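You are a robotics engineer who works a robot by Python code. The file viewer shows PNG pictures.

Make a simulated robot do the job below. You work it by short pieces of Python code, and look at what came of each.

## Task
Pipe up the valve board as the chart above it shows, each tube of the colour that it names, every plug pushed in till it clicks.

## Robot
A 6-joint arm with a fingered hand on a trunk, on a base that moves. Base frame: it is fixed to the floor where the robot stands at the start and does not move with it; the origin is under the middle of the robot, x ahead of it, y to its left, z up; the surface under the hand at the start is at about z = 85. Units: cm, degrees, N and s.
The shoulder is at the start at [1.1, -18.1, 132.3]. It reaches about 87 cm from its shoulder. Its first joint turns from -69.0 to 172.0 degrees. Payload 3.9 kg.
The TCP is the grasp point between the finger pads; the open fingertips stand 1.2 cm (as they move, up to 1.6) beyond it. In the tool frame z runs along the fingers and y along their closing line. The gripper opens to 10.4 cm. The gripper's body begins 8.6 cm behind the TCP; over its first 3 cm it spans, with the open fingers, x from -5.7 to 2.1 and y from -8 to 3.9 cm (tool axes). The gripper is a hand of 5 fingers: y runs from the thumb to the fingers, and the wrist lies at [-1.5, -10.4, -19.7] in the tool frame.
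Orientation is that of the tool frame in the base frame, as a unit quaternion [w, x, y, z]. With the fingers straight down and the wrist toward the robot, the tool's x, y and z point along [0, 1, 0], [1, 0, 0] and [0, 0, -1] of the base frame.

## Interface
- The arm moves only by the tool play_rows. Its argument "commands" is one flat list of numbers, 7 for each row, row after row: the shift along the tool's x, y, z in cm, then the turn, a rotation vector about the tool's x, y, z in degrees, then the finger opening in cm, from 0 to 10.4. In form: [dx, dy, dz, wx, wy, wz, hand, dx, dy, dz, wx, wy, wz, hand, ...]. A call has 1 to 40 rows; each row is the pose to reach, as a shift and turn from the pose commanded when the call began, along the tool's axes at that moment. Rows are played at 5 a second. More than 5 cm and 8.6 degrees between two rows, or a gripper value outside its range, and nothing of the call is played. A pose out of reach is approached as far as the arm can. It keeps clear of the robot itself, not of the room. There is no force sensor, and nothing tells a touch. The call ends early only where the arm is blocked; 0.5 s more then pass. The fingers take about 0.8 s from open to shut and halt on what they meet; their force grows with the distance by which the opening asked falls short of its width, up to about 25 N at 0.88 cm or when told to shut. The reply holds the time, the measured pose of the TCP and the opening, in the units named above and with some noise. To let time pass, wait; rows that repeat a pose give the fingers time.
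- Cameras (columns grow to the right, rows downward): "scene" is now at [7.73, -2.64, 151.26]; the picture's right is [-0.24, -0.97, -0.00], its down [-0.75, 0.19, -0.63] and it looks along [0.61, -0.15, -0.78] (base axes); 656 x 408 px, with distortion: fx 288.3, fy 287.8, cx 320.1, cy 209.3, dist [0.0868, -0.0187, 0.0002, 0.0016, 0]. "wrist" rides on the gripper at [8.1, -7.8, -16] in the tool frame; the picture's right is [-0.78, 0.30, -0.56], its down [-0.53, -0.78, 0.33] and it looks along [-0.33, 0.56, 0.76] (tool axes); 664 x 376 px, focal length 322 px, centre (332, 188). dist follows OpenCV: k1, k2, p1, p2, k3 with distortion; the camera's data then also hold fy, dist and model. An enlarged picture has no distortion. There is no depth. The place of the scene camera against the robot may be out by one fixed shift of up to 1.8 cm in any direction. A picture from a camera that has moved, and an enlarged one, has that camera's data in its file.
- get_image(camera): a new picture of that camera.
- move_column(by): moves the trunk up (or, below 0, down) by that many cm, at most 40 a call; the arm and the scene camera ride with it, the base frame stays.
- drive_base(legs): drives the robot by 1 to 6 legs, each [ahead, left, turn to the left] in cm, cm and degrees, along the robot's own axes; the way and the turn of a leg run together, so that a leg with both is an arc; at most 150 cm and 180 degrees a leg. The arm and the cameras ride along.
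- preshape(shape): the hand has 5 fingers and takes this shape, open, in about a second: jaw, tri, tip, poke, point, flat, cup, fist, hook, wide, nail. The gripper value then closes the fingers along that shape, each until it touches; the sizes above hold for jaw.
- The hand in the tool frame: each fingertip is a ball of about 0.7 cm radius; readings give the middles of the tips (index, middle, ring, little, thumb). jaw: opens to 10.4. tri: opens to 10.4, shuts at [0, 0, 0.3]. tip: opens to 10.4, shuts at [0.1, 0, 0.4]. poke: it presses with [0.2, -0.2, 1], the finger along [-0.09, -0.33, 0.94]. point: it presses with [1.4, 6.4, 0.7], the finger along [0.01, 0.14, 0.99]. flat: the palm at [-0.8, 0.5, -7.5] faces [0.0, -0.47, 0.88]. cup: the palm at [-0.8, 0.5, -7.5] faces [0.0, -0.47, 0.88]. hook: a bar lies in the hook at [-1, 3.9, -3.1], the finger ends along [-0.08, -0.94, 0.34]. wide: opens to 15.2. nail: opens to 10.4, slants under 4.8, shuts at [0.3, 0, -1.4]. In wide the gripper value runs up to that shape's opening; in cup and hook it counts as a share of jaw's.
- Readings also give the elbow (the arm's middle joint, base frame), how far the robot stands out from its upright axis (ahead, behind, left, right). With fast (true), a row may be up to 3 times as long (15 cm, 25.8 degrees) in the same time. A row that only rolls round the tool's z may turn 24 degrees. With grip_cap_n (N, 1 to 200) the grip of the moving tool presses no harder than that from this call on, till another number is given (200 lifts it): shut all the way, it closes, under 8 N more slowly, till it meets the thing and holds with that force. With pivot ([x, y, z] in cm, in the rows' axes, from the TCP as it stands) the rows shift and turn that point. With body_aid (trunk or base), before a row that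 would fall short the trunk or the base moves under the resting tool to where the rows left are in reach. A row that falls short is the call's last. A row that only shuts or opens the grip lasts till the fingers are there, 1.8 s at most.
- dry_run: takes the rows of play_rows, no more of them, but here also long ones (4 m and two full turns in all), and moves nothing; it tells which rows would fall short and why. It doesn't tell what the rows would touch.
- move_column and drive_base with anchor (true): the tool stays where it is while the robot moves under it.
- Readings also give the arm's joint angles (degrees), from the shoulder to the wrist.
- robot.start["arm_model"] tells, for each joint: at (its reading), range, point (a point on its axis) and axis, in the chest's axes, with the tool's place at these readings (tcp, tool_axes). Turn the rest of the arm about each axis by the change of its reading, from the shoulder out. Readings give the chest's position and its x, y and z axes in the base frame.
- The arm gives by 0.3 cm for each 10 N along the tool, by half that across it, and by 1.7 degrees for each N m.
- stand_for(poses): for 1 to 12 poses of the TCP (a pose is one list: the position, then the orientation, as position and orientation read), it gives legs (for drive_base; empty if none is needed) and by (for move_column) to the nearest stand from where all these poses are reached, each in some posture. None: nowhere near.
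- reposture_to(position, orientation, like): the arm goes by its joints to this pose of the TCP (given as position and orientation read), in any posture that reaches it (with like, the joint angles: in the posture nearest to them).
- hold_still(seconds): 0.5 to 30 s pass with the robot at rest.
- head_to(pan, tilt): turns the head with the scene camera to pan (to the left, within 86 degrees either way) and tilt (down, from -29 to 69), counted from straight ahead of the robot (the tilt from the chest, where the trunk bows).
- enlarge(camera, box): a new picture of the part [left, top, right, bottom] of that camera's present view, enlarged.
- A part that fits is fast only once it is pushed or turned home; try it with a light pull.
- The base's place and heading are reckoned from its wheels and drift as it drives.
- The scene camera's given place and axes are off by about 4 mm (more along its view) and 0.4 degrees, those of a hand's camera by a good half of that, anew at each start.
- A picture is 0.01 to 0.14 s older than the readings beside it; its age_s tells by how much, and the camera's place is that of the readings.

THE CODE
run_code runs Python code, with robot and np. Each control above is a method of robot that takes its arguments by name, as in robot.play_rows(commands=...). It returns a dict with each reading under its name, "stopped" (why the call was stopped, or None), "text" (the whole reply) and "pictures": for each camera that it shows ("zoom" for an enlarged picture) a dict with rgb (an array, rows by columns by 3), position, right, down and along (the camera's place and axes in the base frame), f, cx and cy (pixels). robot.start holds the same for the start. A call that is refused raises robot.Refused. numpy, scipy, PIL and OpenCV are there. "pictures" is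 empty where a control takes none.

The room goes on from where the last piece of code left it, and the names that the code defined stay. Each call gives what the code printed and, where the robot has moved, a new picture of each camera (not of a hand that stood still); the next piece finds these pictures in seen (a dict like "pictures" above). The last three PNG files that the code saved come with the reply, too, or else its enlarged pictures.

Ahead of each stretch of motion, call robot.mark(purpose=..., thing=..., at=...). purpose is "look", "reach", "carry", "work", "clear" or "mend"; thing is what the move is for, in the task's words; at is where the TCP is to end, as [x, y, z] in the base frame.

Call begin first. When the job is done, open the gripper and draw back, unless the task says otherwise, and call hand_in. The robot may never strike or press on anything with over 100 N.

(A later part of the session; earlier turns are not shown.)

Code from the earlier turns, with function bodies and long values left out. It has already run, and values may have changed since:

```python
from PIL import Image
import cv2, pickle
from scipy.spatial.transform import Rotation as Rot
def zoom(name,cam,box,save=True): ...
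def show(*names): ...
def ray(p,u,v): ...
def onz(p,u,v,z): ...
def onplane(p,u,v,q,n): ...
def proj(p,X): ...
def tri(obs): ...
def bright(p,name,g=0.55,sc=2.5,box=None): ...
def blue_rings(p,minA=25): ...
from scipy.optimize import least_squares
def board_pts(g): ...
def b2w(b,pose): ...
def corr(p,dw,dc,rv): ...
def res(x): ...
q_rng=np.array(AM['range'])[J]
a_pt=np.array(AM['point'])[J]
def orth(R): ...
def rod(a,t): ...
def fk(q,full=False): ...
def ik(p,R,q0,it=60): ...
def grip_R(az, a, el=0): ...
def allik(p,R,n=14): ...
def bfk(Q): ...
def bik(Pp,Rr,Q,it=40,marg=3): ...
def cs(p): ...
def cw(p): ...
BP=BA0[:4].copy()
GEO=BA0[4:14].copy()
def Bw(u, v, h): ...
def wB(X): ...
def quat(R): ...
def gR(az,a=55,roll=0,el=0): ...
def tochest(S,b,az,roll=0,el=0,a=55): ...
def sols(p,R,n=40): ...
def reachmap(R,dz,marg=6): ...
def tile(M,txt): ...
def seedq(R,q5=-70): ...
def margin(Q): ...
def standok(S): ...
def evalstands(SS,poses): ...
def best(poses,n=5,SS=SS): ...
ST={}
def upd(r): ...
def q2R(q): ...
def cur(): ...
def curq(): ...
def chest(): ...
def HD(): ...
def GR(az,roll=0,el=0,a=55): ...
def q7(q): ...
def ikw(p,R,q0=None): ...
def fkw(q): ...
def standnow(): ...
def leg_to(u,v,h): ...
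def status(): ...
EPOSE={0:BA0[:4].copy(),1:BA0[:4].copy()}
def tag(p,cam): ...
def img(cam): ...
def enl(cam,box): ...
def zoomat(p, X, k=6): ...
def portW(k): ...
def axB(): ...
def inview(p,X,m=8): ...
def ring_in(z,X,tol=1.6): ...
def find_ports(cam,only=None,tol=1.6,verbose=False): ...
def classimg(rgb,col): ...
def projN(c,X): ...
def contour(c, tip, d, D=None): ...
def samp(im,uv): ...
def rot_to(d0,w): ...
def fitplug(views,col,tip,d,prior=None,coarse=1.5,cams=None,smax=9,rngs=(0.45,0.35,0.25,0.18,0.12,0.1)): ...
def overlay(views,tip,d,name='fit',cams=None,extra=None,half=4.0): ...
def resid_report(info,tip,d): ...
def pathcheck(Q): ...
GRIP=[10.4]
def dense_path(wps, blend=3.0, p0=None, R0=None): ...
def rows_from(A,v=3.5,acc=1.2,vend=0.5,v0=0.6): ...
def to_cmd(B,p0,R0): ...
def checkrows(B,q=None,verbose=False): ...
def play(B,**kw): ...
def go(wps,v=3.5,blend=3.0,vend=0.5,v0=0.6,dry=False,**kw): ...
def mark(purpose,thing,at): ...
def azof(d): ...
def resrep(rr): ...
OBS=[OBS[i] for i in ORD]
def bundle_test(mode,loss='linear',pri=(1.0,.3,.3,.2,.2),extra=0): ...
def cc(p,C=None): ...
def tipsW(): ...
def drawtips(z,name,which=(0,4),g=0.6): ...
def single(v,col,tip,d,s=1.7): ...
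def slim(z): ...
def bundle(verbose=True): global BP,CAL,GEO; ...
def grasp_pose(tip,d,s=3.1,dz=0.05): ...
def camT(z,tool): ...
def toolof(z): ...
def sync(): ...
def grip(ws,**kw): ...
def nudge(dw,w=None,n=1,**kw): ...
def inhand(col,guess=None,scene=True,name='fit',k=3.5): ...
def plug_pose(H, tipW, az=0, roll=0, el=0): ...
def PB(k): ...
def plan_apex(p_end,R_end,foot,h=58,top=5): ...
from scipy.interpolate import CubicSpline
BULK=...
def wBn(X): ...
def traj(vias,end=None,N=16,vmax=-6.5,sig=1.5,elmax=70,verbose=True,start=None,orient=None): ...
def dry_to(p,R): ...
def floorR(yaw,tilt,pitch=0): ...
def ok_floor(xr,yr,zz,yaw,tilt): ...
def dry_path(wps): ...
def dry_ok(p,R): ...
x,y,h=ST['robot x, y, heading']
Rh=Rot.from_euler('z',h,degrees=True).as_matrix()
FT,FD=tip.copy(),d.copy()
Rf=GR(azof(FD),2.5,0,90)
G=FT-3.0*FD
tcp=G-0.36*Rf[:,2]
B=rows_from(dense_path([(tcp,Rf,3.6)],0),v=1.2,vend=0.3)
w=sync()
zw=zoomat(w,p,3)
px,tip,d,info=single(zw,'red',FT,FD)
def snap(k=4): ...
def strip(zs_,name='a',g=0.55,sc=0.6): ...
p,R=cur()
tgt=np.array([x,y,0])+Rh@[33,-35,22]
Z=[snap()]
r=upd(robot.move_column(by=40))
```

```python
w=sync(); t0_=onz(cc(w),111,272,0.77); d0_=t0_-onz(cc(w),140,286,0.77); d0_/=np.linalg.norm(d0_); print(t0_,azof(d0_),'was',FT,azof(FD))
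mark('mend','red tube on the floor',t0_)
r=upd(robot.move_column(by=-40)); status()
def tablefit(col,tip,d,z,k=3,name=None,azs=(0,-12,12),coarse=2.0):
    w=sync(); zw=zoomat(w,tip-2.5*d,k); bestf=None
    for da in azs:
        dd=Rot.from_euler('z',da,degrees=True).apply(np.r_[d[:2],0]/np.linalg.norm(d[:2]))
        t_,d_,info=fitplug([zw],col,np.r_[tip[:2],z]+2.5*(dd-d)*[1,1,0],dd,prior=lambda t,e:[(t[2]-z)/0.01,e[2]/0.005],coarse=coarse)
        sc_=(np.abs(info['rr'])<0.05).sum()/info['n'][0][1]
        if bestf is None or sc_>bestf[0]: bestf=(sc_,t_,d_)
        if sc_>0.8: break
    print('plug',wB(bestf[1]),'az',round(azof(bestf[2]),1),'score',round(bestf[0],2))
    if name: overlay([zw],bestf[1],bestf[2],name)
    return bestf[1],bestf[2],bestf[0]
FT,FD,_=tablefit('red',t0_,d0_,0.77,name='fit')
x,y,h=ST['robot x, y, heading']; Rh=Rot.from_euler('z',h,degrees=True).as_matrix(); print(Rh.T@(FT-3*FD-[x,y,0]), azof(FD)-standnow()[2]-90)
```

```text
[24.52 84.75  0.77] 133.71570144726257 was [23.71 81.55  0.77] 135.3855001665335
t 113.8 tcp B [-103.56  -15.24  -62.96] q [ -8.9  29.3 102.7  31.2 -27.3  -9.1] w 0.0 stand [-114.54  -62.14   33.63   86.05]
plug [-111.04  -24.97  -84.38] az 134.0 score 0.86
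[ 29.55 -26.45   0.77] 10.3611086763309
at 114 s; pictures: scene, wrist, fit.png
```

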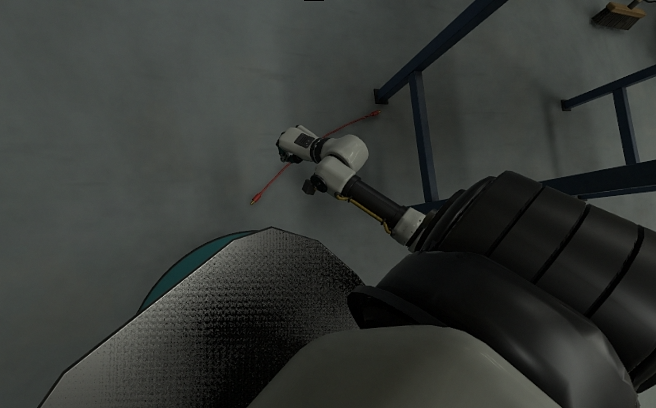

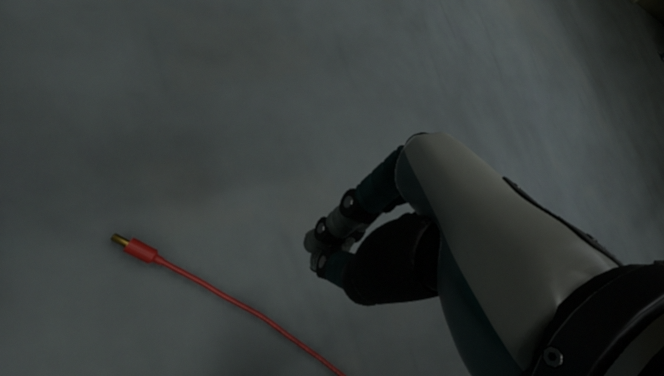

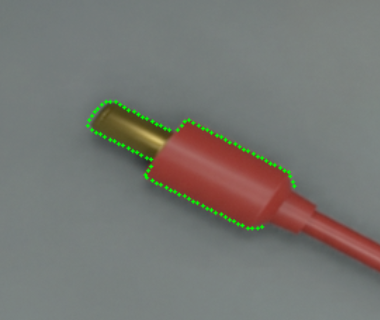

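```python
r=upd(robot.drive_base(legs=[[2.5,1.8,0]])); FT,FD,_=tablefit('red',FT,FD,0.77)
Rf=GR(azof(FD),2.0,0,90); tcp=FT-3.0*FD-0.36*Rf[:,2]; print(dry_path([(tcp+[0,0,8],Rf,3.6),(tcp+[0,0,-0.2],Rf,3.6)]))
play(rows_from(dense_path([(tcp+[0,0,9],Rf,3.6),(tcp+[0,0,2.5],Rf,3.6)],3),v=2.5))
FT,FD,_=tablefit('red',FT,FD,0.77); Rf=GR(azof(FD),2.0,0,90); tcp=FT-3.0*FD-0.36*Rf[:,2]+[0,0,-0.1]
play(rows_from(dense_path([(tcp,Rf,3.6)],0),v=1.0,vend=0.3)); FT,FD,_=tablefit('red',FT,FD,0.77); p,R=cur(); print(R.T@(FT-3*FD-p),tipsW()[[0,1,4],2],ST['fingertips'])
```

```text
plug [-110.95  -24.91  -84.38] az 134.0 score 0.85
every row is in reach | 
11 rows; err uvh [-0.11 -0.09 -0.01] ang 0.32 w 3.47 tcp [-108.91  -22.91  -81.53]
plug [-111.02  -24.8   -84.38] az 134.2 score 0.9
3 rows; err uvh [-0.09  0.14  0.08] ang 0.26 w 3.58 tcp [-108.96  -22.56  -84.04]
plug [-110.97  -24.82  -84.38] az 134.3 score 0.91
[ 0.   -0.04  0.37] [0.77 0.82 0.98] [[0.91, 2.32, 0.29], [-0.84, 2.44, 0.24], [-2.5, -0.78, -5.53], [-3.68, -0.79, -6.2], [0.01, -2.64, 0.25]]
at 122 s; pictures: scene, wrist, 445_zoom.png, 449_zoom.png, 452_zoom.png
```

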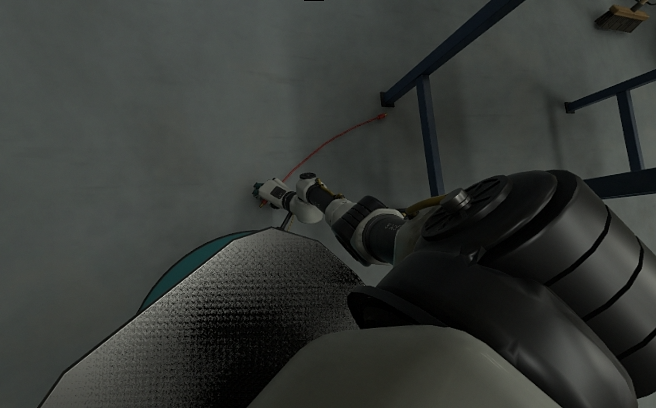

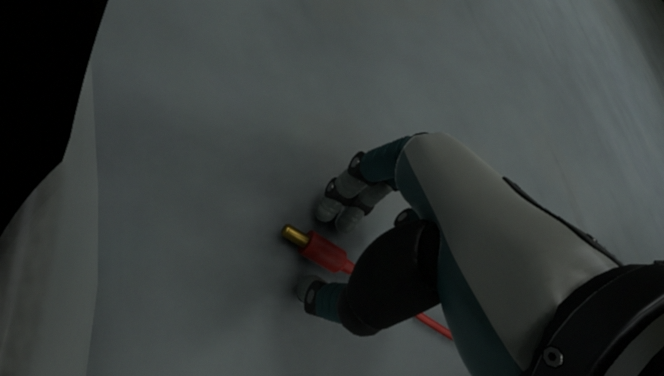

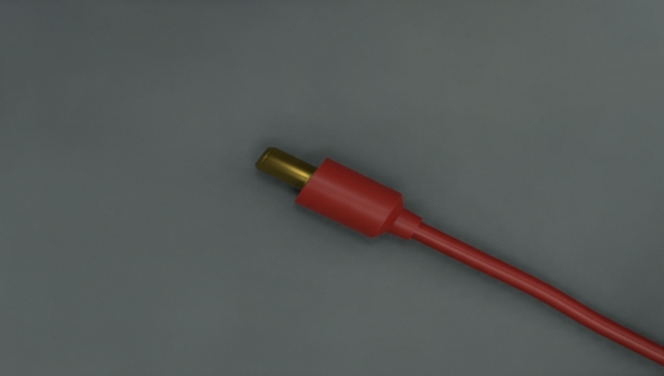

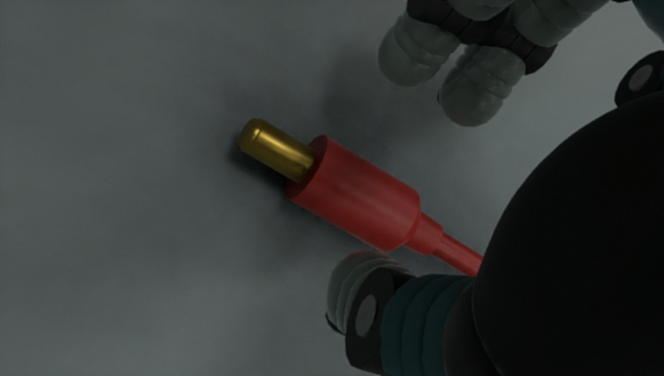

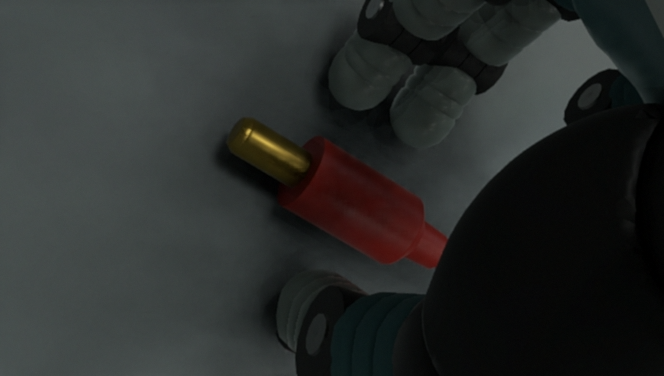

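```python
def hfit(z,col,g):
    # plug pose in the tool frame from one wrist picture
    p,R=toolof(z); t0,d0=g
    def prior(t,dd):
        tl=R.T@(t-p); dl=R.T@dd; return [((tl-3*dl)[1]-(t0-3*d0)[1])/0.1,(dl[1]-d0[1])/0.06]
    t_,d_,info=fitplug([z],col,p+R@t0,R@d0,prior=prior,coarse=0.5); tl,dl=R.T@(t_-p),R.T@d_
    return tl,dl,(np.abs(info['rr'])<0.05).sum()/info['n'][0][1]
def rep(tag_,z,col,g):
    tl,dl,sc_=hfit(z,col,g); print(tag_,'t',ST['clock'],'mid',tl-3*dl,'a',round(np.degrees(np.arctan2(dl[0],dl[2])),1),'yaw',round(np.degrees(np.arcsin(dl[1])),1),'sc',round(sc_,2),'w',ST['grip_width'],np.array(ST['fingertips'])[[0,1,4]].ravel()); return tl,dl,sc_
def strip(zs_,name='a',g=0.55,sc=0.5,ncol=4):
    T=[cv2.resize((255*(z['rgb'][:,40:560]/255.)**g).astype(np.uint8),None,fx=sc,fy=sc,interpolation=cv2.INTER_AREA) for z in zs_]
    for t in T:
        for gx in range(0,t.shape[1],50): t[::4,gx]=(0,255,255)
        for gy in range(0,t.shape[0],50): t[gy,::4]=(0,255,255)
    if len(T)>ncol:
        while len(T)%ncol: T.append(np.zeros_like(T[0]))
    Image.fromarray(np.vstack([np.hstack(T[i:i+ncol]) for i in range(0,len(T),ncol)])).save(name+'.png')
g0=(np.array([3.0,-0.05,0.37]),np.array([1.,0,0]))
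r=grip([0],grip_cap_n=5); Z=[snap()]; rep('closed',Z[-1],'red',g0)
for i in range(4):
    nudge([0,0,3],n=3); Z.append(snap()); tl,dl,sc_=rep(f'h{3*i+3}',Z[-1],'red',g0)
    if sc_<0.4 or abs(dl[2])>0.15: break
strip(Z,sc=0.6,ncol=3)
```

```text
closed t 123.4 mid [ 0.24 -0.01 -0.01] a 100.0 yaw -2.0 sc 0.78 w 1.38 [ 0.9   1.4   0.4  -0.85  1.36  0.45  0.   -1.33  0.4 ]
h3 t 124.6 mid [0.18 0.01 0.21] a 100.5 yaw -1.9 sc 0.8 w 1.09 [ 0.9   1.29  0.37 -0.93  1.22  0.47  0.   -1.33  0.4 ]
at 125 s; pictures: scene, wrist, a.png
```

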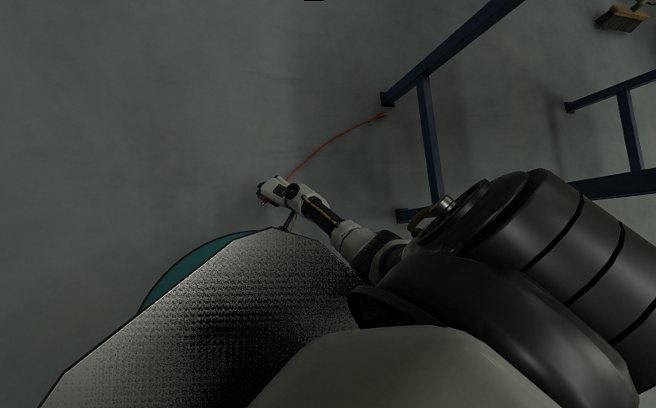

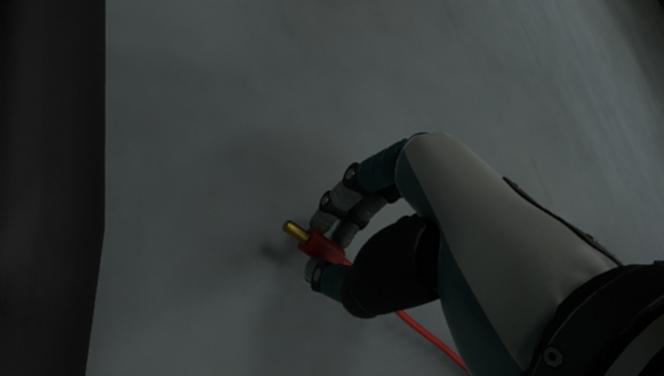

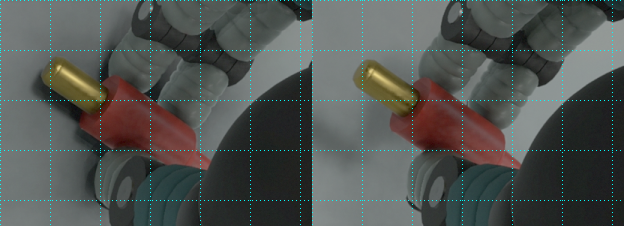

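```python
g0=(tl,dl); Z=Z[-1:]
for i in range(1,6):
    nudge([0,0,3],n=3); Z.append(snap()); tl,dl,sc_=rep(f'h{3*i+3}',Z[-1],'red',g0)
    if sc_<0.4 or np.degrees(np.arccos(min(1,dl@g0[1])))>7: break
strip(Z,sc=0.6,ncol=3)
```

```text
h6 t 125.8 mid [0.16 0.06 0.28] a 101.2 yaw -2.3 sc 0.81 w 1.09 [ 0.9   1.29  0.37 -0.93  1.22  0.47  0.   -1.33  0.4 ]
h9 t 127.4 mid [0.17 0.07 0.3 ] a 104.2 yaw -2.2 sc 0.81 w 1.09 [ 0.9   1.29  0.37 -0.92  1.31  0.37  0.   -1.33  0.4 ]
h12 t 129.0 mid [0.23 0.07 0.23] a 109.4 yaw -1.2 sc 0.79 w 1.25 [ 0.9   1.29  0.37 -0.9   1.17  0.37  0.   -1.33  0.4 ]
at 129 s; pictures: scene, wrist, a.png
```

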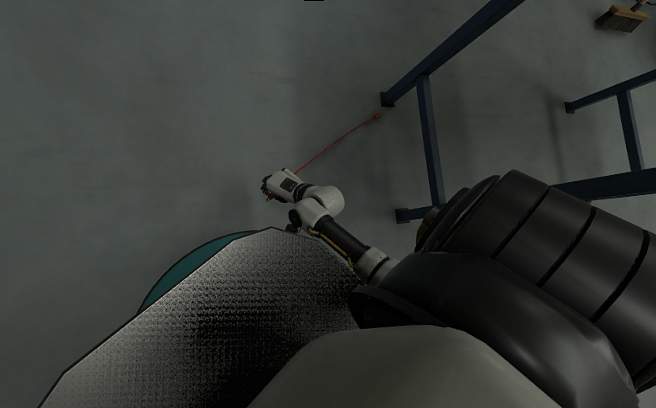

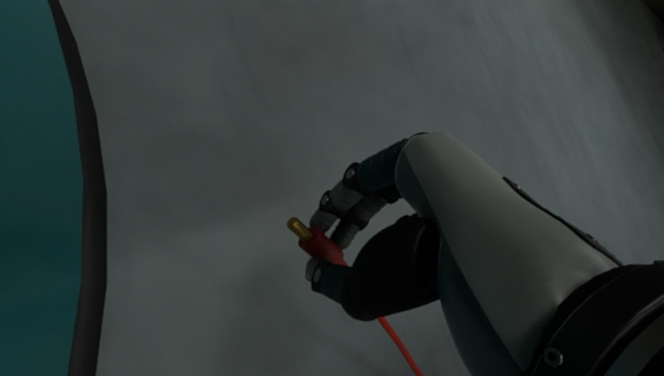

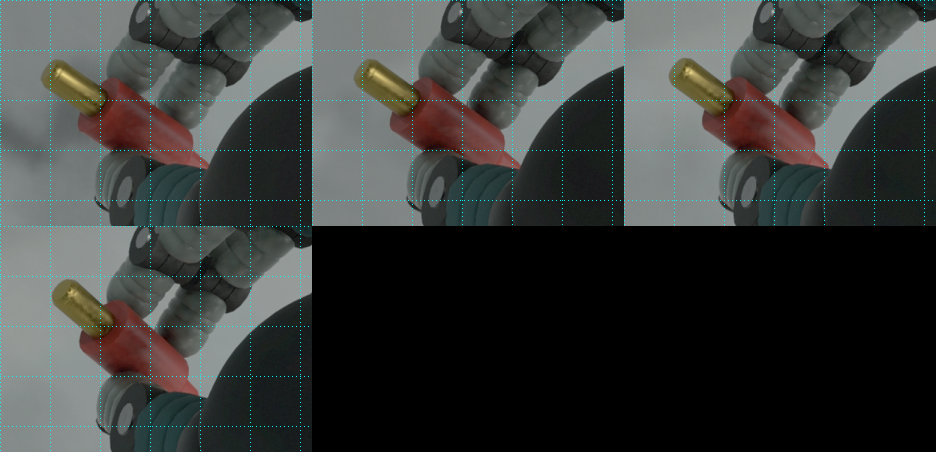

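```python
g0=(tl,dl); Z=[snap()]; tl,dl,sc_=rep('now',Z[-1],'red',g0)
if sc_>0.4:
    g0=(tl,dl); p,R=cur(); R2=GR(azof(FD),2,28,90); print(dry_path([(p,R2)]))
    play(rows_from(dense_path([(p,R2)],0),v=3),grip_cap_n=9); Z.append(snap()); tl,dl,sc_=rep('pitched',Z[-1],'red',g0)
    upd(robot.hold_still(seconds=3)); Z.append(snap()); tl,dl,sc_=rep('later',Z[-1],'red',g0)
strip(Z,sc=0.6,ncol=3)
```

```text
now t 129.0 mid [0.24 0.1  0.41] a 115.5 yaw -0.0 sc 0.76 w 1.25 [ 0.9   1.29  0.37 -0.9   1.17  0.37  0.   -1.33  0.4 ]
every row is in reach | 
7 rows; err uvh [-0.15  0.04 -0.23] ang 0.37 w 1.07 tcp [-108.91  -22.61  -72.2 ]
pitched t 135.3 mid [0.18 0.13 0.49] a 113.9 yaw 0.9 sc 0.76 w 1.07 [ 0.9   1.29  0.37 -0.93  1.13  0.25 -0.03 -1.37  0.38]
later t 138.3 mid [0.17 0.13 0.44] a 114.6 yaw 0.1 sc 0.74 w 1.18 [ 0.9   1.29  0.37 -0.9   1.13  0.43  0.01 -1.3   0.15]
at 138 s; pictures: scene, wrist, a.png
```

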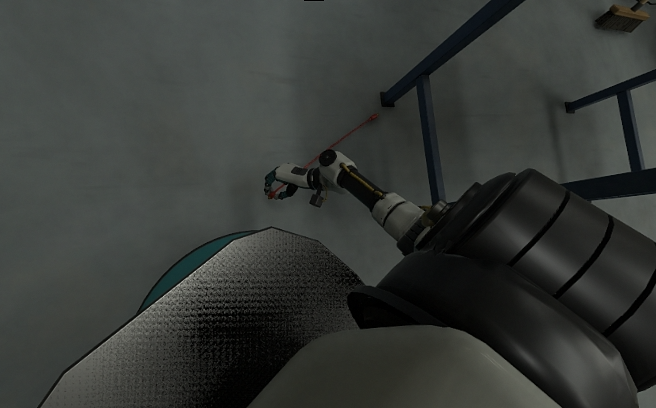

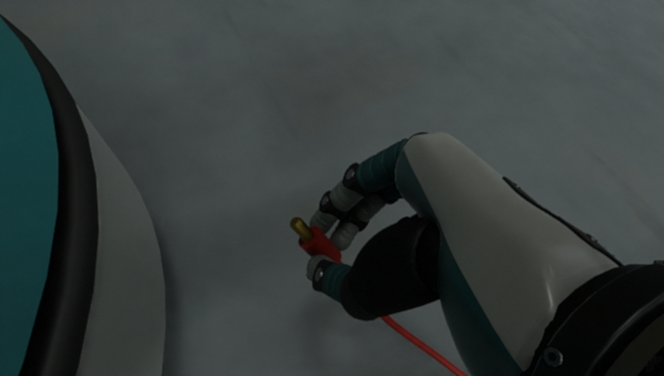

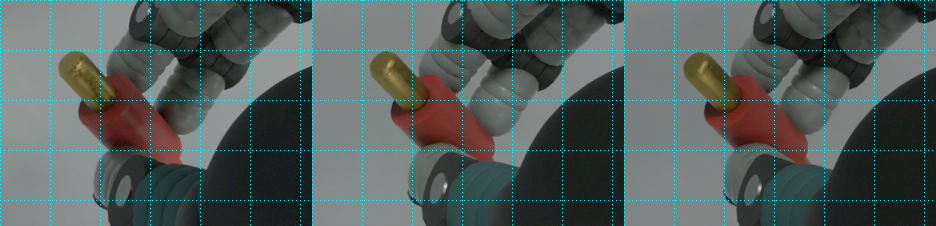

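```python
g0=(tl,dl); p,R=cur(); x,y,h=ST['robot x, y, heading']; Rh=Rot.from_euler('z',h,degrees=True).as_matrix()
az=azof(FD); back=-FD
wps=[(p+back*3+Rh@[1,0,0]+[0,0,10],GR(az,0,38,90)),(p+back*8+Rh@[3,0,0]+[0,0,28],GR(az,0,54,90))]
print(dry_path(wps)); B=rows_from(dense_path(wps,4),v=2.2); print(checkrows(B))
q,_=ikw(*wps[-1],curq()); c,C=chest(); jp=fk(q,True)[2]; print([wB(c+C@j).round(0) for j in jp[[2,4]]],wB(wps[-1][0]))
r=play(B); Z=[snap()]; tl,dl,sc_=rep('h40',Z[-1],'red',g0); strip(Z,sc=0.6)
```

```text
would fall short: row 12, 13, 14 (row 12: joint 4 at its end (1 is at the shoulder); short by 2.3 cm and 2.0 degrees; another posture of the arm reaches the last pose; with body_aid the robot looks for a place from which the rows are in reach) | 
{'margin': -19.8, 'maxstep': 8.2, 'arm_clear': 0.0, 'q': array([-24.,  85.,  84., 164., -55., -73.])}
[array([-83., -22.,  -5.]), array([-83.,  -8., -33.])] [-104.81  -14.49  -44.19]
15 rows; err uvh [-0.54 -1.28 -4.46] ang 3.57 w 1.15 tcp [-105.35  -15.78  -48.65]
h40 t 141.4 mid [0.15 0.15 0.54] a 115.0 yaw 0.7 sc 0.8 w 1.15 [ 0.9   1.29  0.37 -0.9   1.13  0.43  0.01 -1.3   0.15]
at 141 s; pictures: scene, wrist, a.png
```

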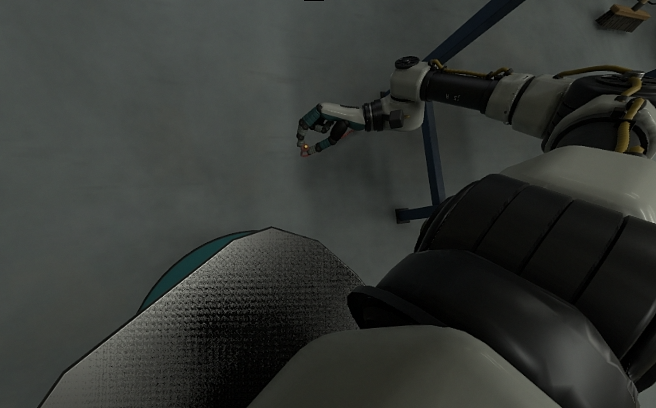

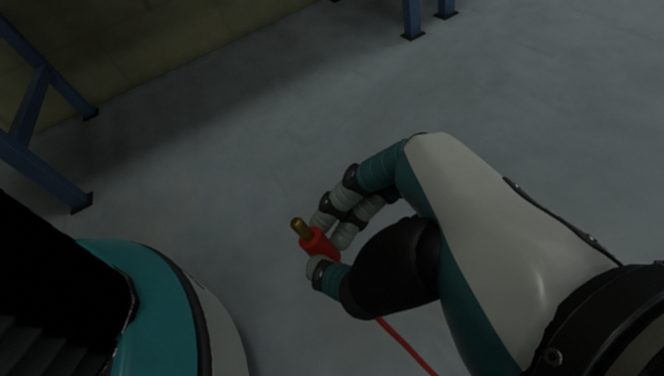

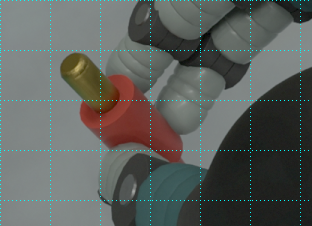

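```python
g0=(tl,dl); p,R=cur(); print(curq(),Rh.T@(p-[x,y,0]),'plug el',np.degrees(np.arcsin((R@dl)[2])))
CH_LOW=chest()
def chest_at(f):  # f=0 lowest, 1 upright at z=130 (approximate)
    pitch=31*(1-f)**1.3; C=Rh@Rot.from_euler('y',pitch,degrees=True).as_matrix()
    sh=np.array([x,y,0])+Rh@[1+13.3*(1-f)**1.3,-17.8,83.9+46*f]; return sh-C@a_pt[1],C
for dyaw in (0,-25,-50,-75):
    for off in ([0,0,0],[6,4,0]):
        R2=Rot.from_euler('z',dyaw,degrees=True).as_matrix()@GR(az,0,56,90); p2=p+Rh@off
        A=dense_path([(p2,R2)],0)[::20]; q=curq()
        for b in A: q,e=ikw(b[:3],Rot.from_quat(b[3:7]).as_matrix(),q)
        out=[(q.round(0),round(e,1))]
        for f in np.linspace(0,1,11)[1:]:
            c,C=chest_at(f); q,e=ik(C.T@(p2+[0,0,40.5*f]-c),C.T@R2,q)
        out.append((q.round(0),round(e,1))); print(dyaw,off,out)
```

```text
[-17.6  73.4  89.1 165.1 -46.7 -66.9] [ 31.37 -35.44  36.5 ] plug el 75.48271882733442
0 [0, 0, 0] [(array([-13.,  69.,  85., 160., -53., -61.]), np.float64(0.0)), (array([ -2.,  43.,  59., 117., -73., -40.]), np.float64(0.0))]
0 [6, 4, 0] [(array([ -4.,  63.,  91., 145., -49., -47.]), np.float64(0.0)), (array([  7.,  37.,  58., 106., -72., -34.]), np.float64(0.0))]
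-25 [0, 0, 0] [(array([-26.,  72.,  83., 164., -46., -80.]), np.float64(15.6)), (array([-22.,  49.,  79., 137., -39., -37.]), np.float64(0.0))]
-25 [6, 4, 0] [(array([-16.,  67.,  94., 164., -31., -69.]), np.float64(7.7)), (array([-14.,  40.,  82., 114., -37., -20.]), np.float64(0.0))]
-50 [0, 0, 0] [(array([-45.,  91.,  57., 164., -80., -62.]), np.float64(48.0)), (array([-33.,  48.,  87., 164., -13., -64.]), np.float64(4.7))]
-50 [6, 4, 0] [(array([-27.,  71.,  86., 164., -35., -95.]), np.float64(28.6)), (array([-25.,  28.,  97.,  59.,  -9.,  34.]), np.float64(0.0))]
-75 [0, 0, 0] [(array([-59.,  95.,  55., 164., -73., -58.]), np.float64(43.7)), (array([ -38.,   49.,   77.,  164.,  -19., -114.]), np.float64(32.0))]
-75 [6, 4, 0] [(array([-58.,  99.,  61., 164., -61., -75.]), np.float64(51.2)), (array([ -27.,   44.,   79.,  164.,   -7., -140.]), np.float64(37.5))]
at 141 s; pictures: none, as the robot has not moved
```

```python
def safe_play(wps,v=2.5,blend=3,**kw):
    B=rows_from(dense_path(wps,blend),v=v); return safe_rows(B,**kw)
def safe_rows(B,**kw):
    p0,R0=cur(); t=robot.dry_run(commands=[float(x) for x in to_cmd(B[:40],p0,R0).ravel()])['text']
    if 'would fall short' in t: raise RuntimeError(t[:400])
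    return play(B,**kw)
safe_play([(p+Rh@[6,4,0],GR(az,0,58,90))],v=2); Z=[snap()]; tl,dl,sc_=rep('h37',Z[-1],'red',g0)
for by in (20,22.4):
    if sc_<0.5: break
    r=upd(robot.move_column(by=by)); Z.append(snap()); tl,dl,sc_=rep('up',Z[-1],'red',g0); status()
strip(Z,sc=0.6)
```

```text
5 rows; err uvh [-0.   -0.03  0.04] ang 0.36 w 1.14 tcp [-111.99  -12.98  -48.61]
h37 t 142.9 mid [0.13 0.16 0.57] a 114.8 yaw 0.9 sc 0.8 w 1.14 [ 0.9   1.29  0.37 -0.9   1.13  0.43  0.01 -1.3   0.15]
up t 145.9 mid [0.15 0.15 0.57] a 117.9 yaw 0.4 sc 0.77 w 1.15 [ 0.9   1.29  0.37 -0.9   1.13  0.43  0.01 -1.3   0.15]
t 145.9 tcp B [-112.07  -12.92  -28.65] q [  4.4  41.5  70.6 114.2 -67.  -32.2] w 1.15 stand [-117.81  -61.43   33.23  109.42]
up t 149.9 mid [0.15 0.14 0.62] a 116.8 yaw 0.2 sc 0.78 w 1.03 [ 0.81  1.22  0.44 -0.79  1.07  0.41 -0.02 -1.27  0.3 ]
t 149.9 tcp B [-111.86  -13.04   -6.24] q [  6.4  36.3  58.5 106.9 -72.  -33.8] w 1.03 stand [-117.81  -61.43   33.23  132.26]
at 150 s; pictures: scene, wrist, a.png
```

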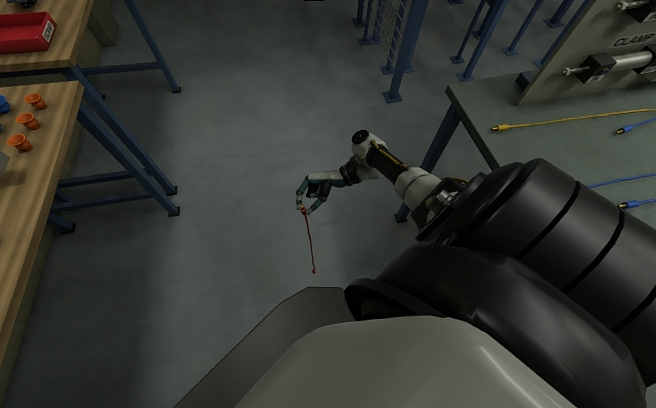

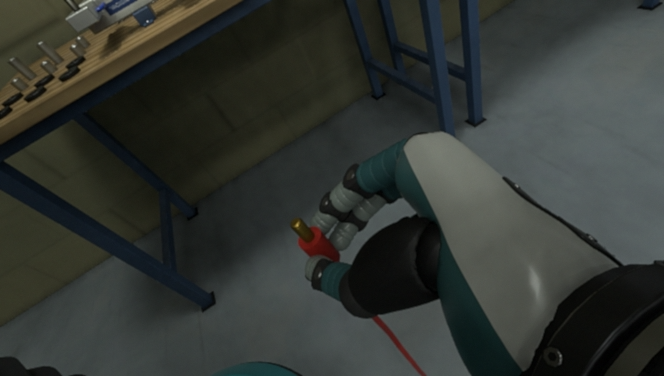

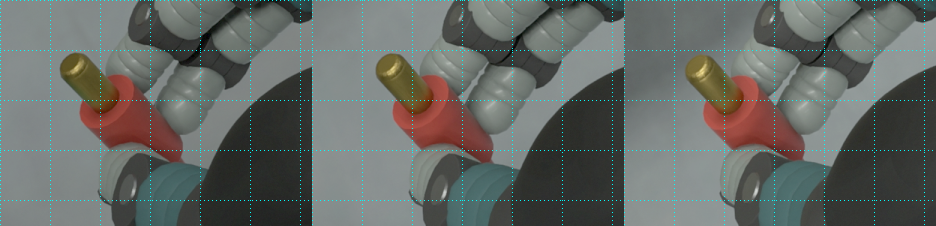

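```python
def traj2(keys,dl,endR=None,N=14,vmax=-6.5,sig=1.0,sigd=3.0,verbose=True,q0=None,ch=None,table=True,spin=None,endexact=False):
    # keys: list of (TCP position, plug direction) in the base frame; the turn about the plug's axis is free
    c,C=ch or chest()
    if q0 is None: p0,R0=cur(); q0,_=ikw(p0,R0,curq())
    p0,R0=fk(q0); p0=c+C@p0; R0=C@R0
    K=np.array([np.r_[p0,R0@dl]]+[np.r_[p,d/np.linalg.norm(d)] for p,d in keys])
    seg=np.maximum(np.linalg.norm(np.diff(K[:,:3],axis=0),axis=1),np.linalg.norm(np.diff(K[:,3:],axis=0),axis=1)*25)+1e-6; S=np.r_[0,np.cumsum(seg)]
    ref=np.stack([np.interp(np.linspace(0,S[-1],N+1),S,K[:,i]) for i in range(6)],1); ref[:,3:]/=np.linalg.norm(ref[:,3:],axis=1)[:,None]
    qe=None
    if endexact:
        Rc=C.T@endR; qe,e=ik(C.T@(K[-1,:3]-c),Rc,seedq(Rc)); assert e<0.1,('end unreachable',e,qe)
    def full(x): return np.vstack([q0,x.reshape(-1,6)]+([qe] if endexact else []))
    def f(x):
        Q=full(x); p,R,jp,_=bfk(Q); p=c+p@C.T; R=C@R
        hp=wBn(p[:,None]+np.einsum('nij,kj->nki',R,BULK[:,:3])); d=R@dl
        lim=np.minimum(Q-q_rng[:,0],q_rng[:,1]-Q); lim[:,2]=np.minimum(Q[:,2]-12,140-Q[:,2]); lim[:,4]=np.minimum(lim[:,4],-Q[:,4]-4)
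        r=[((p-ref[:,:3])/sig).ravel(),((d-ref[:,3:])*57.3/sigd).ravel(),(np.diff(Q,axis=0)/8).ravel(),(np.diff(Q,2,axis=0)/2.5).ravel(),np.clip(12-lim,0,None).ravel()/1.0]
        if table:
            eb=wBn(c+jp[:,2]@C.T); wr=wBn(c+jp[:,4]@C.T); cl=[np.hypot(np.clip(-39-(eb*(1-s)+wr*s)[:,1],0,None),np.clip((eb*(1-s)+wr*s)[:,2],0,None)) for s in (0,.3,.6)]
            r+=[np.clip(hp[...,1]+BULK[:,3]-vmax,0,None)[1:-1].ravel()/0.5,np.clip(np.minimum(3,np.minimum(hp[0,:,2],hp[-1,:,2])-BULK[:,3])-(hp[...,2]-BULK[:,3]),0,None).ravel()/0.3,np.clip(10-np.array(cl),0,None).ravel()/0.5]
        if endR is not None: r.append(np.degrees(Rot.from_matrix(endR.T@R[-1]).as_rotvec())/(spin or 2.0))
        return np.concatenate(r)
    nf=N-1 if endexact else N
    x0=np.array([q0+((qe if endexact else q0)-q0)*s for s in np.linspace(0,1,N+1)[1:nf+1]]).ravel()
    s=least_squares(f,x0,max_nfev=60); Q=full(s.x)
    Qd=CubicSpline(np.arange(N+1),Q,bc_type='natural')(np.linspace(0,N,N*40+1)); p,R,_,_=bfk(Qd); p=c+p@C.T; R=C@R
    qs=Rot.from_matrix(R).as_quat()
    for i in range(1,len(qs)):
        if qs[i]@qs[i-1]<0: qs[i]*=-1
    dev=np.degrees(np.arccos(np.clip(((R@dl)[::40]*ref[:,3:]).sum(1),-1,1)))
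    if verbose:
        for i in range(0,len(p),80):
            d=R[i]@dl; hp=wBn(p[i]+BULK[:,:3]@R[i].T)
            print(wB(p[i]).round(0),'az',round(azof(d)),'el',round(np.degrees(np.arcsin(d[2]))),'dev',round(dev[i//40]),'zaz',round(azof(R[i][:,2])),Qd[i].round(0),'maxv',(hp[:,1]+BULK[:,3]).max().round(0))
    return np.c_[p,qs,np.full(len(p),GRIP[0])],Q,dev
def dirB(az,el): U,V,W=axB(); az,el=np.radians([az,el]); return np.cos(el)*(np.cos(az)*V-np.sin(az)*U)+np.sin(el)*W
def chest_for(S):
    Rz=Rot.from_euler('z',S[2]+HD(),degrees=True).as_matrix(); return np.r_[Bw(S[0],S[1],0)[:2],S[3]]+Rz@[-3,0,0],Rz
g0=(tl,dl); up=np.array([0,0,1.]); rb=lambda a,b,z: np.array([x,y,0])+Rh@[a,b,z]
A1,Q1,dev=traj2([(rb(48,-32,105),up),(rb(48,-36,153),up)],dl,table=False,sig=3,N=14)
S2=(-22,-66,14,132.2); ch2=chest_for(S2); pa=ch2[0]+ch2[1]@fk(Q1[-1])[0]; print('apex at S2',wB(pa))
A2,Q2,dev=traj2([(Bw(8,-19,61),dirB(90,88)),(Bw(-3,-18,46),dirB(90,76)),(Bw(-16,-17,30),dirB(90,64)),(Bw(-29,-16,14),dirB(90,45)),(Bw(-36,-16,4),dirB(90,30))],dl,q0=Q1[-1],ch=ch2,endR=GR(90,0,4,90),spin=8,N=16)
```

```text
[-112.  -13.   -6.] az 130 el 85 dev 0 zaz 135 [  8.  36.  56. 107. -73. -35.] maxv -0.0
[-114.   -9.    3.] az 135 el 87 dev 1 zaz 141 [ 15.  40.  63. 106. -81. -23.] maxv 6.0
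[-116.   -6.   14.] az 139 el 89 dev 0 zaz 145 [ 23.  43.  68. 107. -89. -10.] maxv 11.0
[-117.   -4.   24.] az -49 el 90 dev 0 zaz 147 [ 33.  46.  72. 109. -94.   2.] maxv 14.0
[-117.   -2.   35.] az 64 el 90 dev 0 zaz 147 [ 44.  49.  75. 111. -99.  15.] maxv 15.0
[-116.   -2.   46.] az 99 el 90 dev 0 zaz 143 [  55.   51.   77.  110. -101.   28.] maxv 14.0
[-115.   -2.   56.] az -173 el 90 dev 0 zaz 135 [  67.   52.   79.  106. -102.   42.] maxv 11.0
[-113.   -3.   65.] az -102 el 88 dev 2 zaz 125 [  78.   53.   81.  101. -103.   54.] maxv 7.0
apex at S2 [  1.17 -13.01  65.3 ]
[  1. -13.  65.] az -131 el 88 dev 0 zaz 105 [  78.   53.   81.  101. -103.   54.] maxv -5.0
[  7. -18.  61.] az 96 el 86 dev 2 zaz 110 [  68.   67.   84.  115. -103.   47.] maxv -10.0
[  2. -18.  53.] az 85 el 80 dev 2 zaz 123 [  56.   66.   91.  119. -102.   42.] maxv -9.0
[ -5. -18.  44.] az 87 el 74 dev 1 zaz 132 [  46.   57.  101.  111. -101.   41.] maxv -8.0
[-11. -17.  36.] az 91 el 68 dev 1 zaz 134 [  38.   44.  111.   92. -102.   43.] maxv -8.0
[-17. -16.  28.] az 96 el 64 dev 3 zaz 127 [  30.   25.  117.   65. -103.   39.] maxv -8.0
[-23. -15.  20.] az 93 el 60 dev 8 zaz 124 [  26.    4.  111.   36. -104.   26.] maxv -7.0
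[-29. -16.  12.] az 88 el 51 dev 9 zaz 144 [  28.  -11.   93.   15. -102.   14.] maxv -7.0
[-32. -15.   4.] az 88 el 42 dev 12 zaz 165 [ 34. -15.  69.   6. -94.   8.] maxv -4.0
at 150 s; pictures: none, as the robot has not moved
```

```python
A1,Q1,dev=traj2([(rb(50,-25,105),up),(rb(49,-15,152),up)],dl,table=False,sig=2,N=14,verbose=False); print(Q1[::4].round(0),dev.max())
S2=(-36,-68,16,132.2); ch2=chest_for(S2); pa=ch2[0]+ch2[1]@fk(Q1[-1])[0]; print('apex at S2',wB(pa))
LAY=[(Bw(-36,-19,62),dirB(-90,89)),(Bw(-22,-18,49),dirB(-90,77)),(Bw(-6,-18,35),dirB(-90,68)),(Bw(10,-18,20),dirB(-90,55)),(Bw(19,-18,10),dirB(-90,42))]
A2,Q2,dev=traj2(LAY,dl,q0=Q1[-1],ch=ch2,N=16)
```

```text
[[   8.   36.   56.  107.  -73.  -35.]
 [  24.   37.   73.  101.  -88.   -6.]
 [  43.   35.   85.  103.  -98.   22.]
 [  66.   30.   92.   99. -103.   51.]] 2.733109772729857
apex at S2 [-34.97 -18.03  65.8 ]
[-35. -18.  66.] az -106 el 87 dev 0 zaz 124 [  78.   27.   93.   93. -103.   64.] maxv -8.0
[-31. -19.  58.] az -96 el 83 dev 2 zaz 130 [ 62.  39.  98. 110. -93.  52.] maxv -6.0
[-24. -19.  51.] az -93 el 80 dev 1 zaz 128 [ 47.  55.  95. 126. -85.  35.] maxv -6.0
[-17. -18.  45.] az -89 el 76 dev 2 zaz 127 [ 34.  65.  85. 141. -85.  16.] maxv -6.0
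[ -9. -18.  38.] az -89 el 70 dev 1 zaz 124 [ 26.  67.  69. 149. -92.   0.] maxv -7.0
[ -2. -18.  31.] az -89 el 65 dev 0 zaz 115 [ 22.  66.  50. 152. -99.  -9.] maxv -9.0
[  5. -17.  24.] az -85 el 61 dev 4 zaz 98 [ 18.  65.  32. 152. -96. -10.] maxv -10.0
[ 12. -17.  17.] az -76 el 55 dev 9 zaz 76 [ 12.  64.  24. 153. -83.  -1.] maxv -13.0
[ 19. -17.  10.] az -78 el 44 dev 9 zaz 53 [  4.  63.  23. 153. -64.  16.] maxv -14.0
at 150 s; pictures: none, as the robot has not moved
```

```python
A1,Q1,dev=traj2([(rb(50,-24,105),up),(rb(48,-10,153),up)],dl,table=False,sig=2,N=14,verbose=False)
safe_rows(rows_from(A1,v=3.0,acc=0.6)); Z=[snap()]; tl,dl,sc_=rep('high',Z[-1],'red',g0)
if sc_>0.5:
    r=upd(robot.drive_base(legs=[leg_to(-33,-67,14)])); EP=3; EPOSE[3]=BP.copy(); Z.append(snap()); tl,dl,sc_=rep('driven',Z[-1],'red',g0); status()
    r=upd(robot.head_to(pan=-12,tilt=46))
strip(Z,sc=0.6)
```

```text
31 rows; err uvh [-0.21  0.29  0.05] ang 0.51 w 1.03 tcp [-134.8   -15.9    66.56]
high t 161.2 mid [0.28 0.14 0.52] a 120.3 yaw 1.3 sc 0.7 w 1.03 [ 0.85  1.29  0.5  -1.04  1.05  0.43  0.08 -1.27  0.27]
STOPPED: stopped in leg 1: the robot was blocked (the scanner: something stands in the base's way); the commanded pose is now the measured one
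driven t 170.5 mid [0.24 0.13 0.59] a 121.8 yaw -0.6 sc 0.78 w 0.97 [ 1.01  1.22  0.43 -0.86  1.09  0.4   0.03 -1.35  0.27]
t 170.5 tcp B [-77.83 -13.05  66.58] q [  78.2   20.3   96.7   90.1 -103.1   68.1] w 0.97 stand [-69.86 -60.85  22.13 132.21]
at 172 s; pictures: scene, wrist, a.png
```

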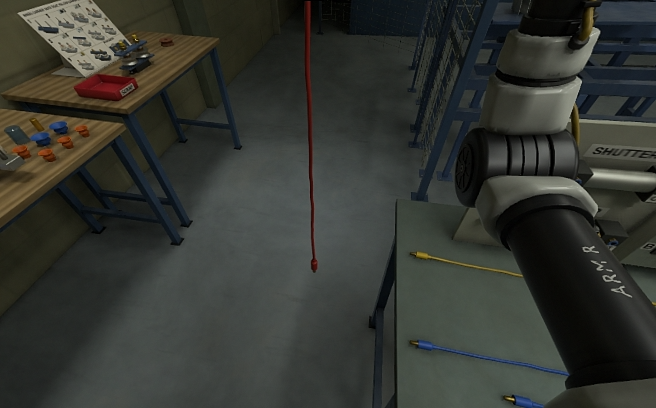

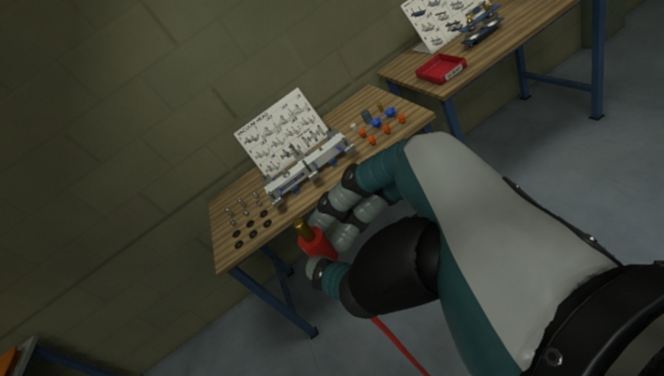

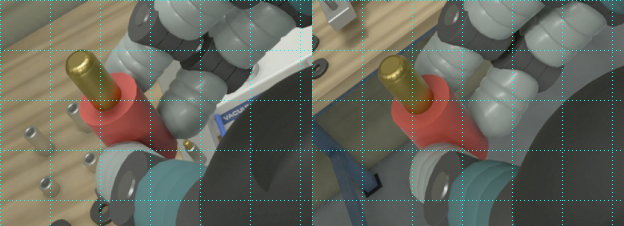

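```python
def legs_via(stands):
    x,y,h0=ST['robot x, y, heading']; out=[]
    for u,v,h in stands:
        t=Bw(u,v,0)[:2]; d=t-[x,y]; a=np.radians(h0); d=np.array([np.cos(a)*d[0]+np.sin(a)*d[1],-np.sin(a)*d[0]+np.cos(a)*d[1]]); th=np.radians(h+HD()-h0)
        if abs(th)>1e-3: d=np.linalg.solve(np.array([[np.sin(th),-(1-np.cos(th))],[1-np.cos(th),np.sin(th)]])/th,d)
        out.append([float(d[0]),float(d[1]),float(np.degrees(th))]); x,y,h0=t[0],t[1],h+HD()
    return out
g0=(tl,dl)
r=upd(robot.drive_base(legs=legs_via([(-63,-74,20),(-34,-71,14)]))); Z=[snap()]; tl,dl,sc_=rep('driven',Z[-1],'red',g0); status(); strip(Z,sc=0.6)
```

```text
driven t 176.2 mid [0.3  0.11 0.56] a 124.0 yaw -0.1 sc 0.77 w 0.95 [ 0.94  1.18  0.44 -0.82  1.07  0.44  0.03 -1.35  0.27]
t 176.2 tcp B [-35.81 -22.53  66.55] q [  78.2   20.    96.7   89.9 -103.2   68.1] w 0.95 stand [-34.82 -70.71  14.13 132.07]
at 177 s; pictures: scene, wrist, a.png
```

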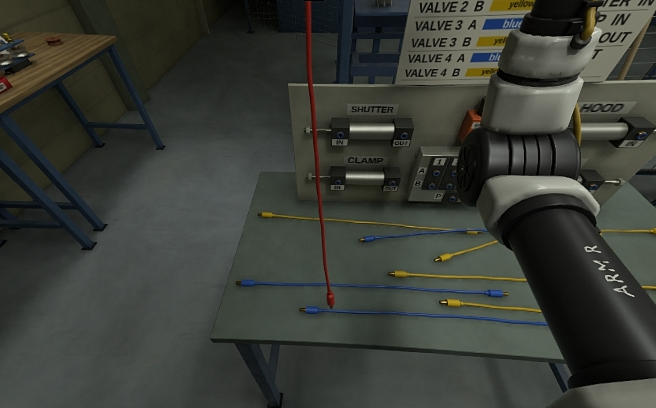

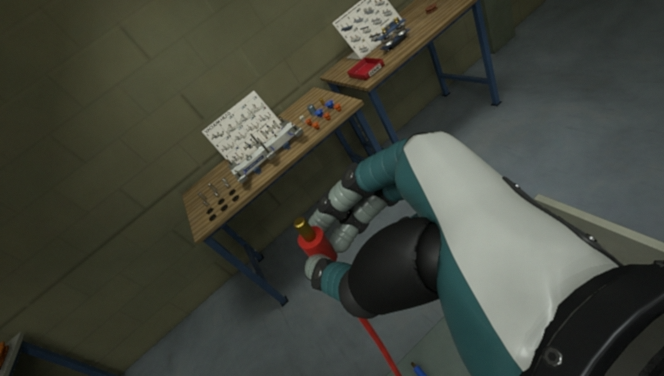

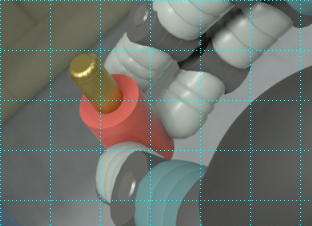

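```python
def relocate(tol=3.0,cams=('scene',),verbose=False):
    global BP,OBS
    for it in range(2):
        ob=[]
        for cam in cams: ob+=find_ports(cam,tol=tol if it==0 else 0.8)
        if it==0 and len(ob)>=2:
            def f(x):
                pose=BP+[x[0],x[1],0,x[2]/50]; D=board_pts(GEO); r=[]
                for z,k,px in ob:
                    c=cc(z); X=b2w(D[k],pose); r+=list((proj(c,X)-px)*((X-c['position'])@c['along'])/c['f'])
                return np.r_[r,x/30]
            s=least_squares(f,np.zeros(3),loss='cauchy',f_scale=0.15); BP=BP+[s.x[0],s.x[1],0,s.x[2]/50]; EPOSE[EP]=BP.copy()
            res_=np.abs(s.fun[:-3]).reshape(-1,2).max(1); print('shift',s.x[:2],round(np.degrees(s.x[2]/50),2),'n',len(ob),'res',res_.max().round(2))
            if res_.max()<0.3: break
    OBS+=ob; return ob
ob=relocate(); print([o[1] for o in ob]); bundle(); status()
g0=(tl,dl)
A,Q,dev=traj2([(Bw(-39,-17.5,66.5),up),(Bw(-37,-17.5,61.5),dirB(-90,88))],dl,N=6,verbose=False,sig=0.5)
safe_rows(rows_from(A,v=1.2,acc=0.4)); Z=[snap()]; tl,dl,sc_=rep('touch',Z[-1],'red',g0); strip(Z,sc=0.6)
```

```text
shift [ 0.1  -0.54] -0.56 n 10 res 0.01
['1A', '1B', '2B', 'P', 'CLAMP_OUT', 'HOOD_IN', 'LIFT_IN', 'SHUT_OUT', 'SHUT_IN', 'CLAMP_IN']
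BP [ 73.33 -18.51  97.15] 12.11 GEO [ 4.59  4.5  -4.69 15.18 17.45 32.42  0.59 15.57] 
CAL [ 1.11  0.54 -0.86  0.16  0.17  0.11 -0.05 -0.26  0.03 -0.05 -0.24 -0.41 -0.24 -0.05 -0.35] rms 0.031 max 0.21 114
t 176.2 tcp B [-36.13 -22.85  66.55] q [  78.2   20.    96.7   89.9 -103.2   68.1] w 0.95 stand [-34.68 -71.02  14.69 132.07]
10 rows; err uvh [0.29 0.07 0.11] ang 0.42 w 0.77 tcp [-36.76 -17.3   61.6 ]
touch t 184.8 mid [0.23 0.11 0.62] a 124.7 yaw -1.6 sc 0.75 w 0.77 [ 0.94  1.18  0.44 -0.82  1.07  0.44  0.03 -1.35  0.27]
at 185 s; pictures: scene, wrist, a.png
```

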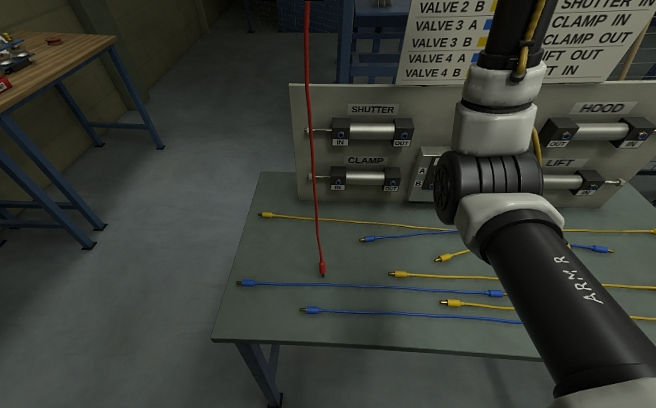

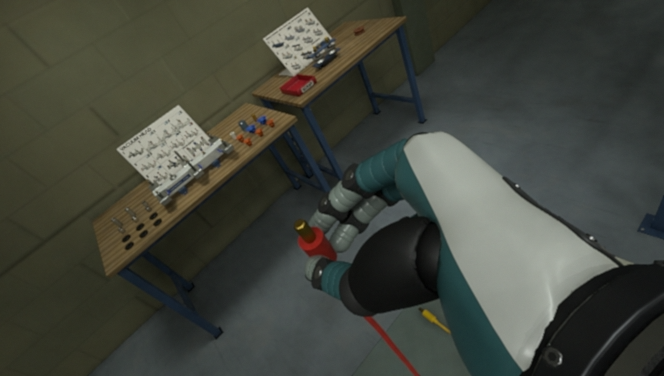

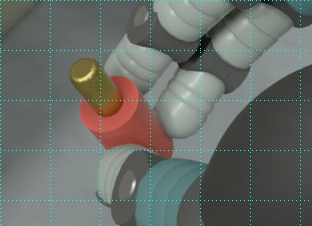

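```python
g0=(tl,dl)
LAY=[(Bw(-26,-17,56),dirB(-90,82)),(Bw(-11,-17,45),dirB(-90,75)),(Bw(3,-17.5,31),dirB(-90,66)),(Bw(15,-18,16),dirB(-90,50)),(Bw(19,-18,9),dirB(-90,40))]
A,Q,dev=traj2(LAY,dl,N=16,sigd=4,verbose=False); print(Q[::4].round(0),dev.round(0))
assert dev.max()<16
safe_rows(rows_from(A,v=3.0,acc=0.8)); Z=[snap()]; tl,dl,sc_=rep('laid',Z[-1],'red',g0); strip(Z,sc=0.6)
```

```text
[[  73.   17.   97.   74. -104.   61.]
 [  60.   46.   85.  111.  -98.   35.]
 [  39.   63.   65.  132.  -95.    7.]
 [  18.   67.   40.  147.  -85.   -5.]
 [   8.   60.   24.  152.  -64.   10.]] [0. 1. 1. 1. 1. 1. 0. 0. 0. 1. 1. 1. 2. 2. 2. 1. 3.]
31 rows; err uvh [ 0.25  0.38 -0.09] ang 0.22 w 0.84 tcp [ 18.91 -18.03   9.15]
laid t 193.5 mid [0.31 0.1  0.46] a 128.1 yaw -1.6 sc 0.75 w 0.84 [ 0.91  1.3   0.38 -0.82  1.07  0.44 -0.04 -1.24  0.24]
at 193 s; pictures: scene, wrist, a.png
```

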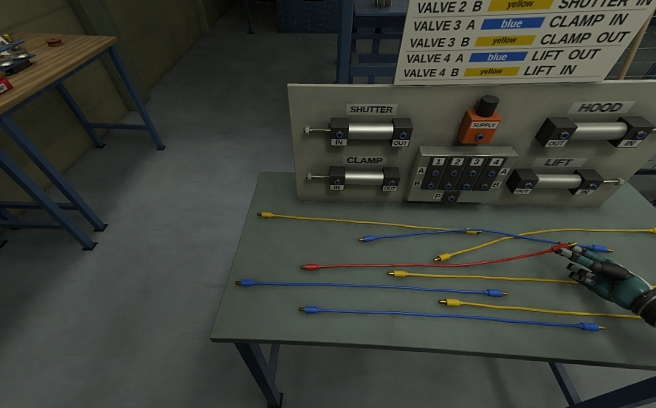

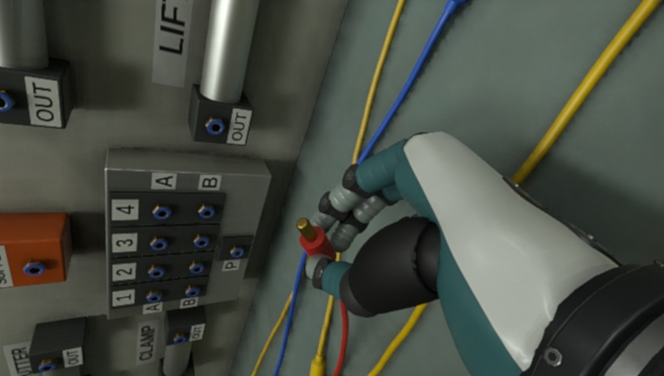

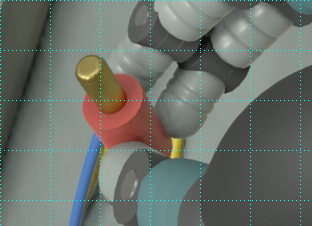

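```python
sync(); ob=find_ports('wrist',tol=1.0)+find_ports('scene',tol=1.0); OBS+=ob; rr=bundle(); print(len(ob))
p,R=cur(); hp=wBn(p+BULK[:,:3]@R.T); print(np.c_[hp,hp[:,2]-BULK[:,3]].round(1)); print(curq(),wB(ST['elbow']))
Image.new('RGB',(8,8)).save('a.png')
```

```text
BP [ 73.42 -18.5   97.04] 12.12 GEO [ 4.59  4.5  -4.69 15.19 17.47 32.45  0.6  15.58] 
CAL [ 1.14  0.56 -0.92  0.15  0.17  0.12 -0.04 -0.26  0.02 -0.07 -0.22 -0.33 -0.2  -0.07 -0.35] rms 0.029 max 0.22 145
31
[[ 18.4 -17.9   9.1   8.1]
 [ 17.8 -15.8  11.3  10.8]
 [ 26.8 -20.1   6.7   4.2]
 [ 22.2 -21.2   4.1   2.6]
 [ 23.9 -26.1   8.4   4.9]
 [ 31.7 -30.6  19.9  16.6]
 [ 29.4 -37.4  12.1   4.1]]
[  8.8  59.7  24.4 151.6 -63.2   9.9] [  9.3  -53.14  31.01]
at 193 s; pictures: a.png
```

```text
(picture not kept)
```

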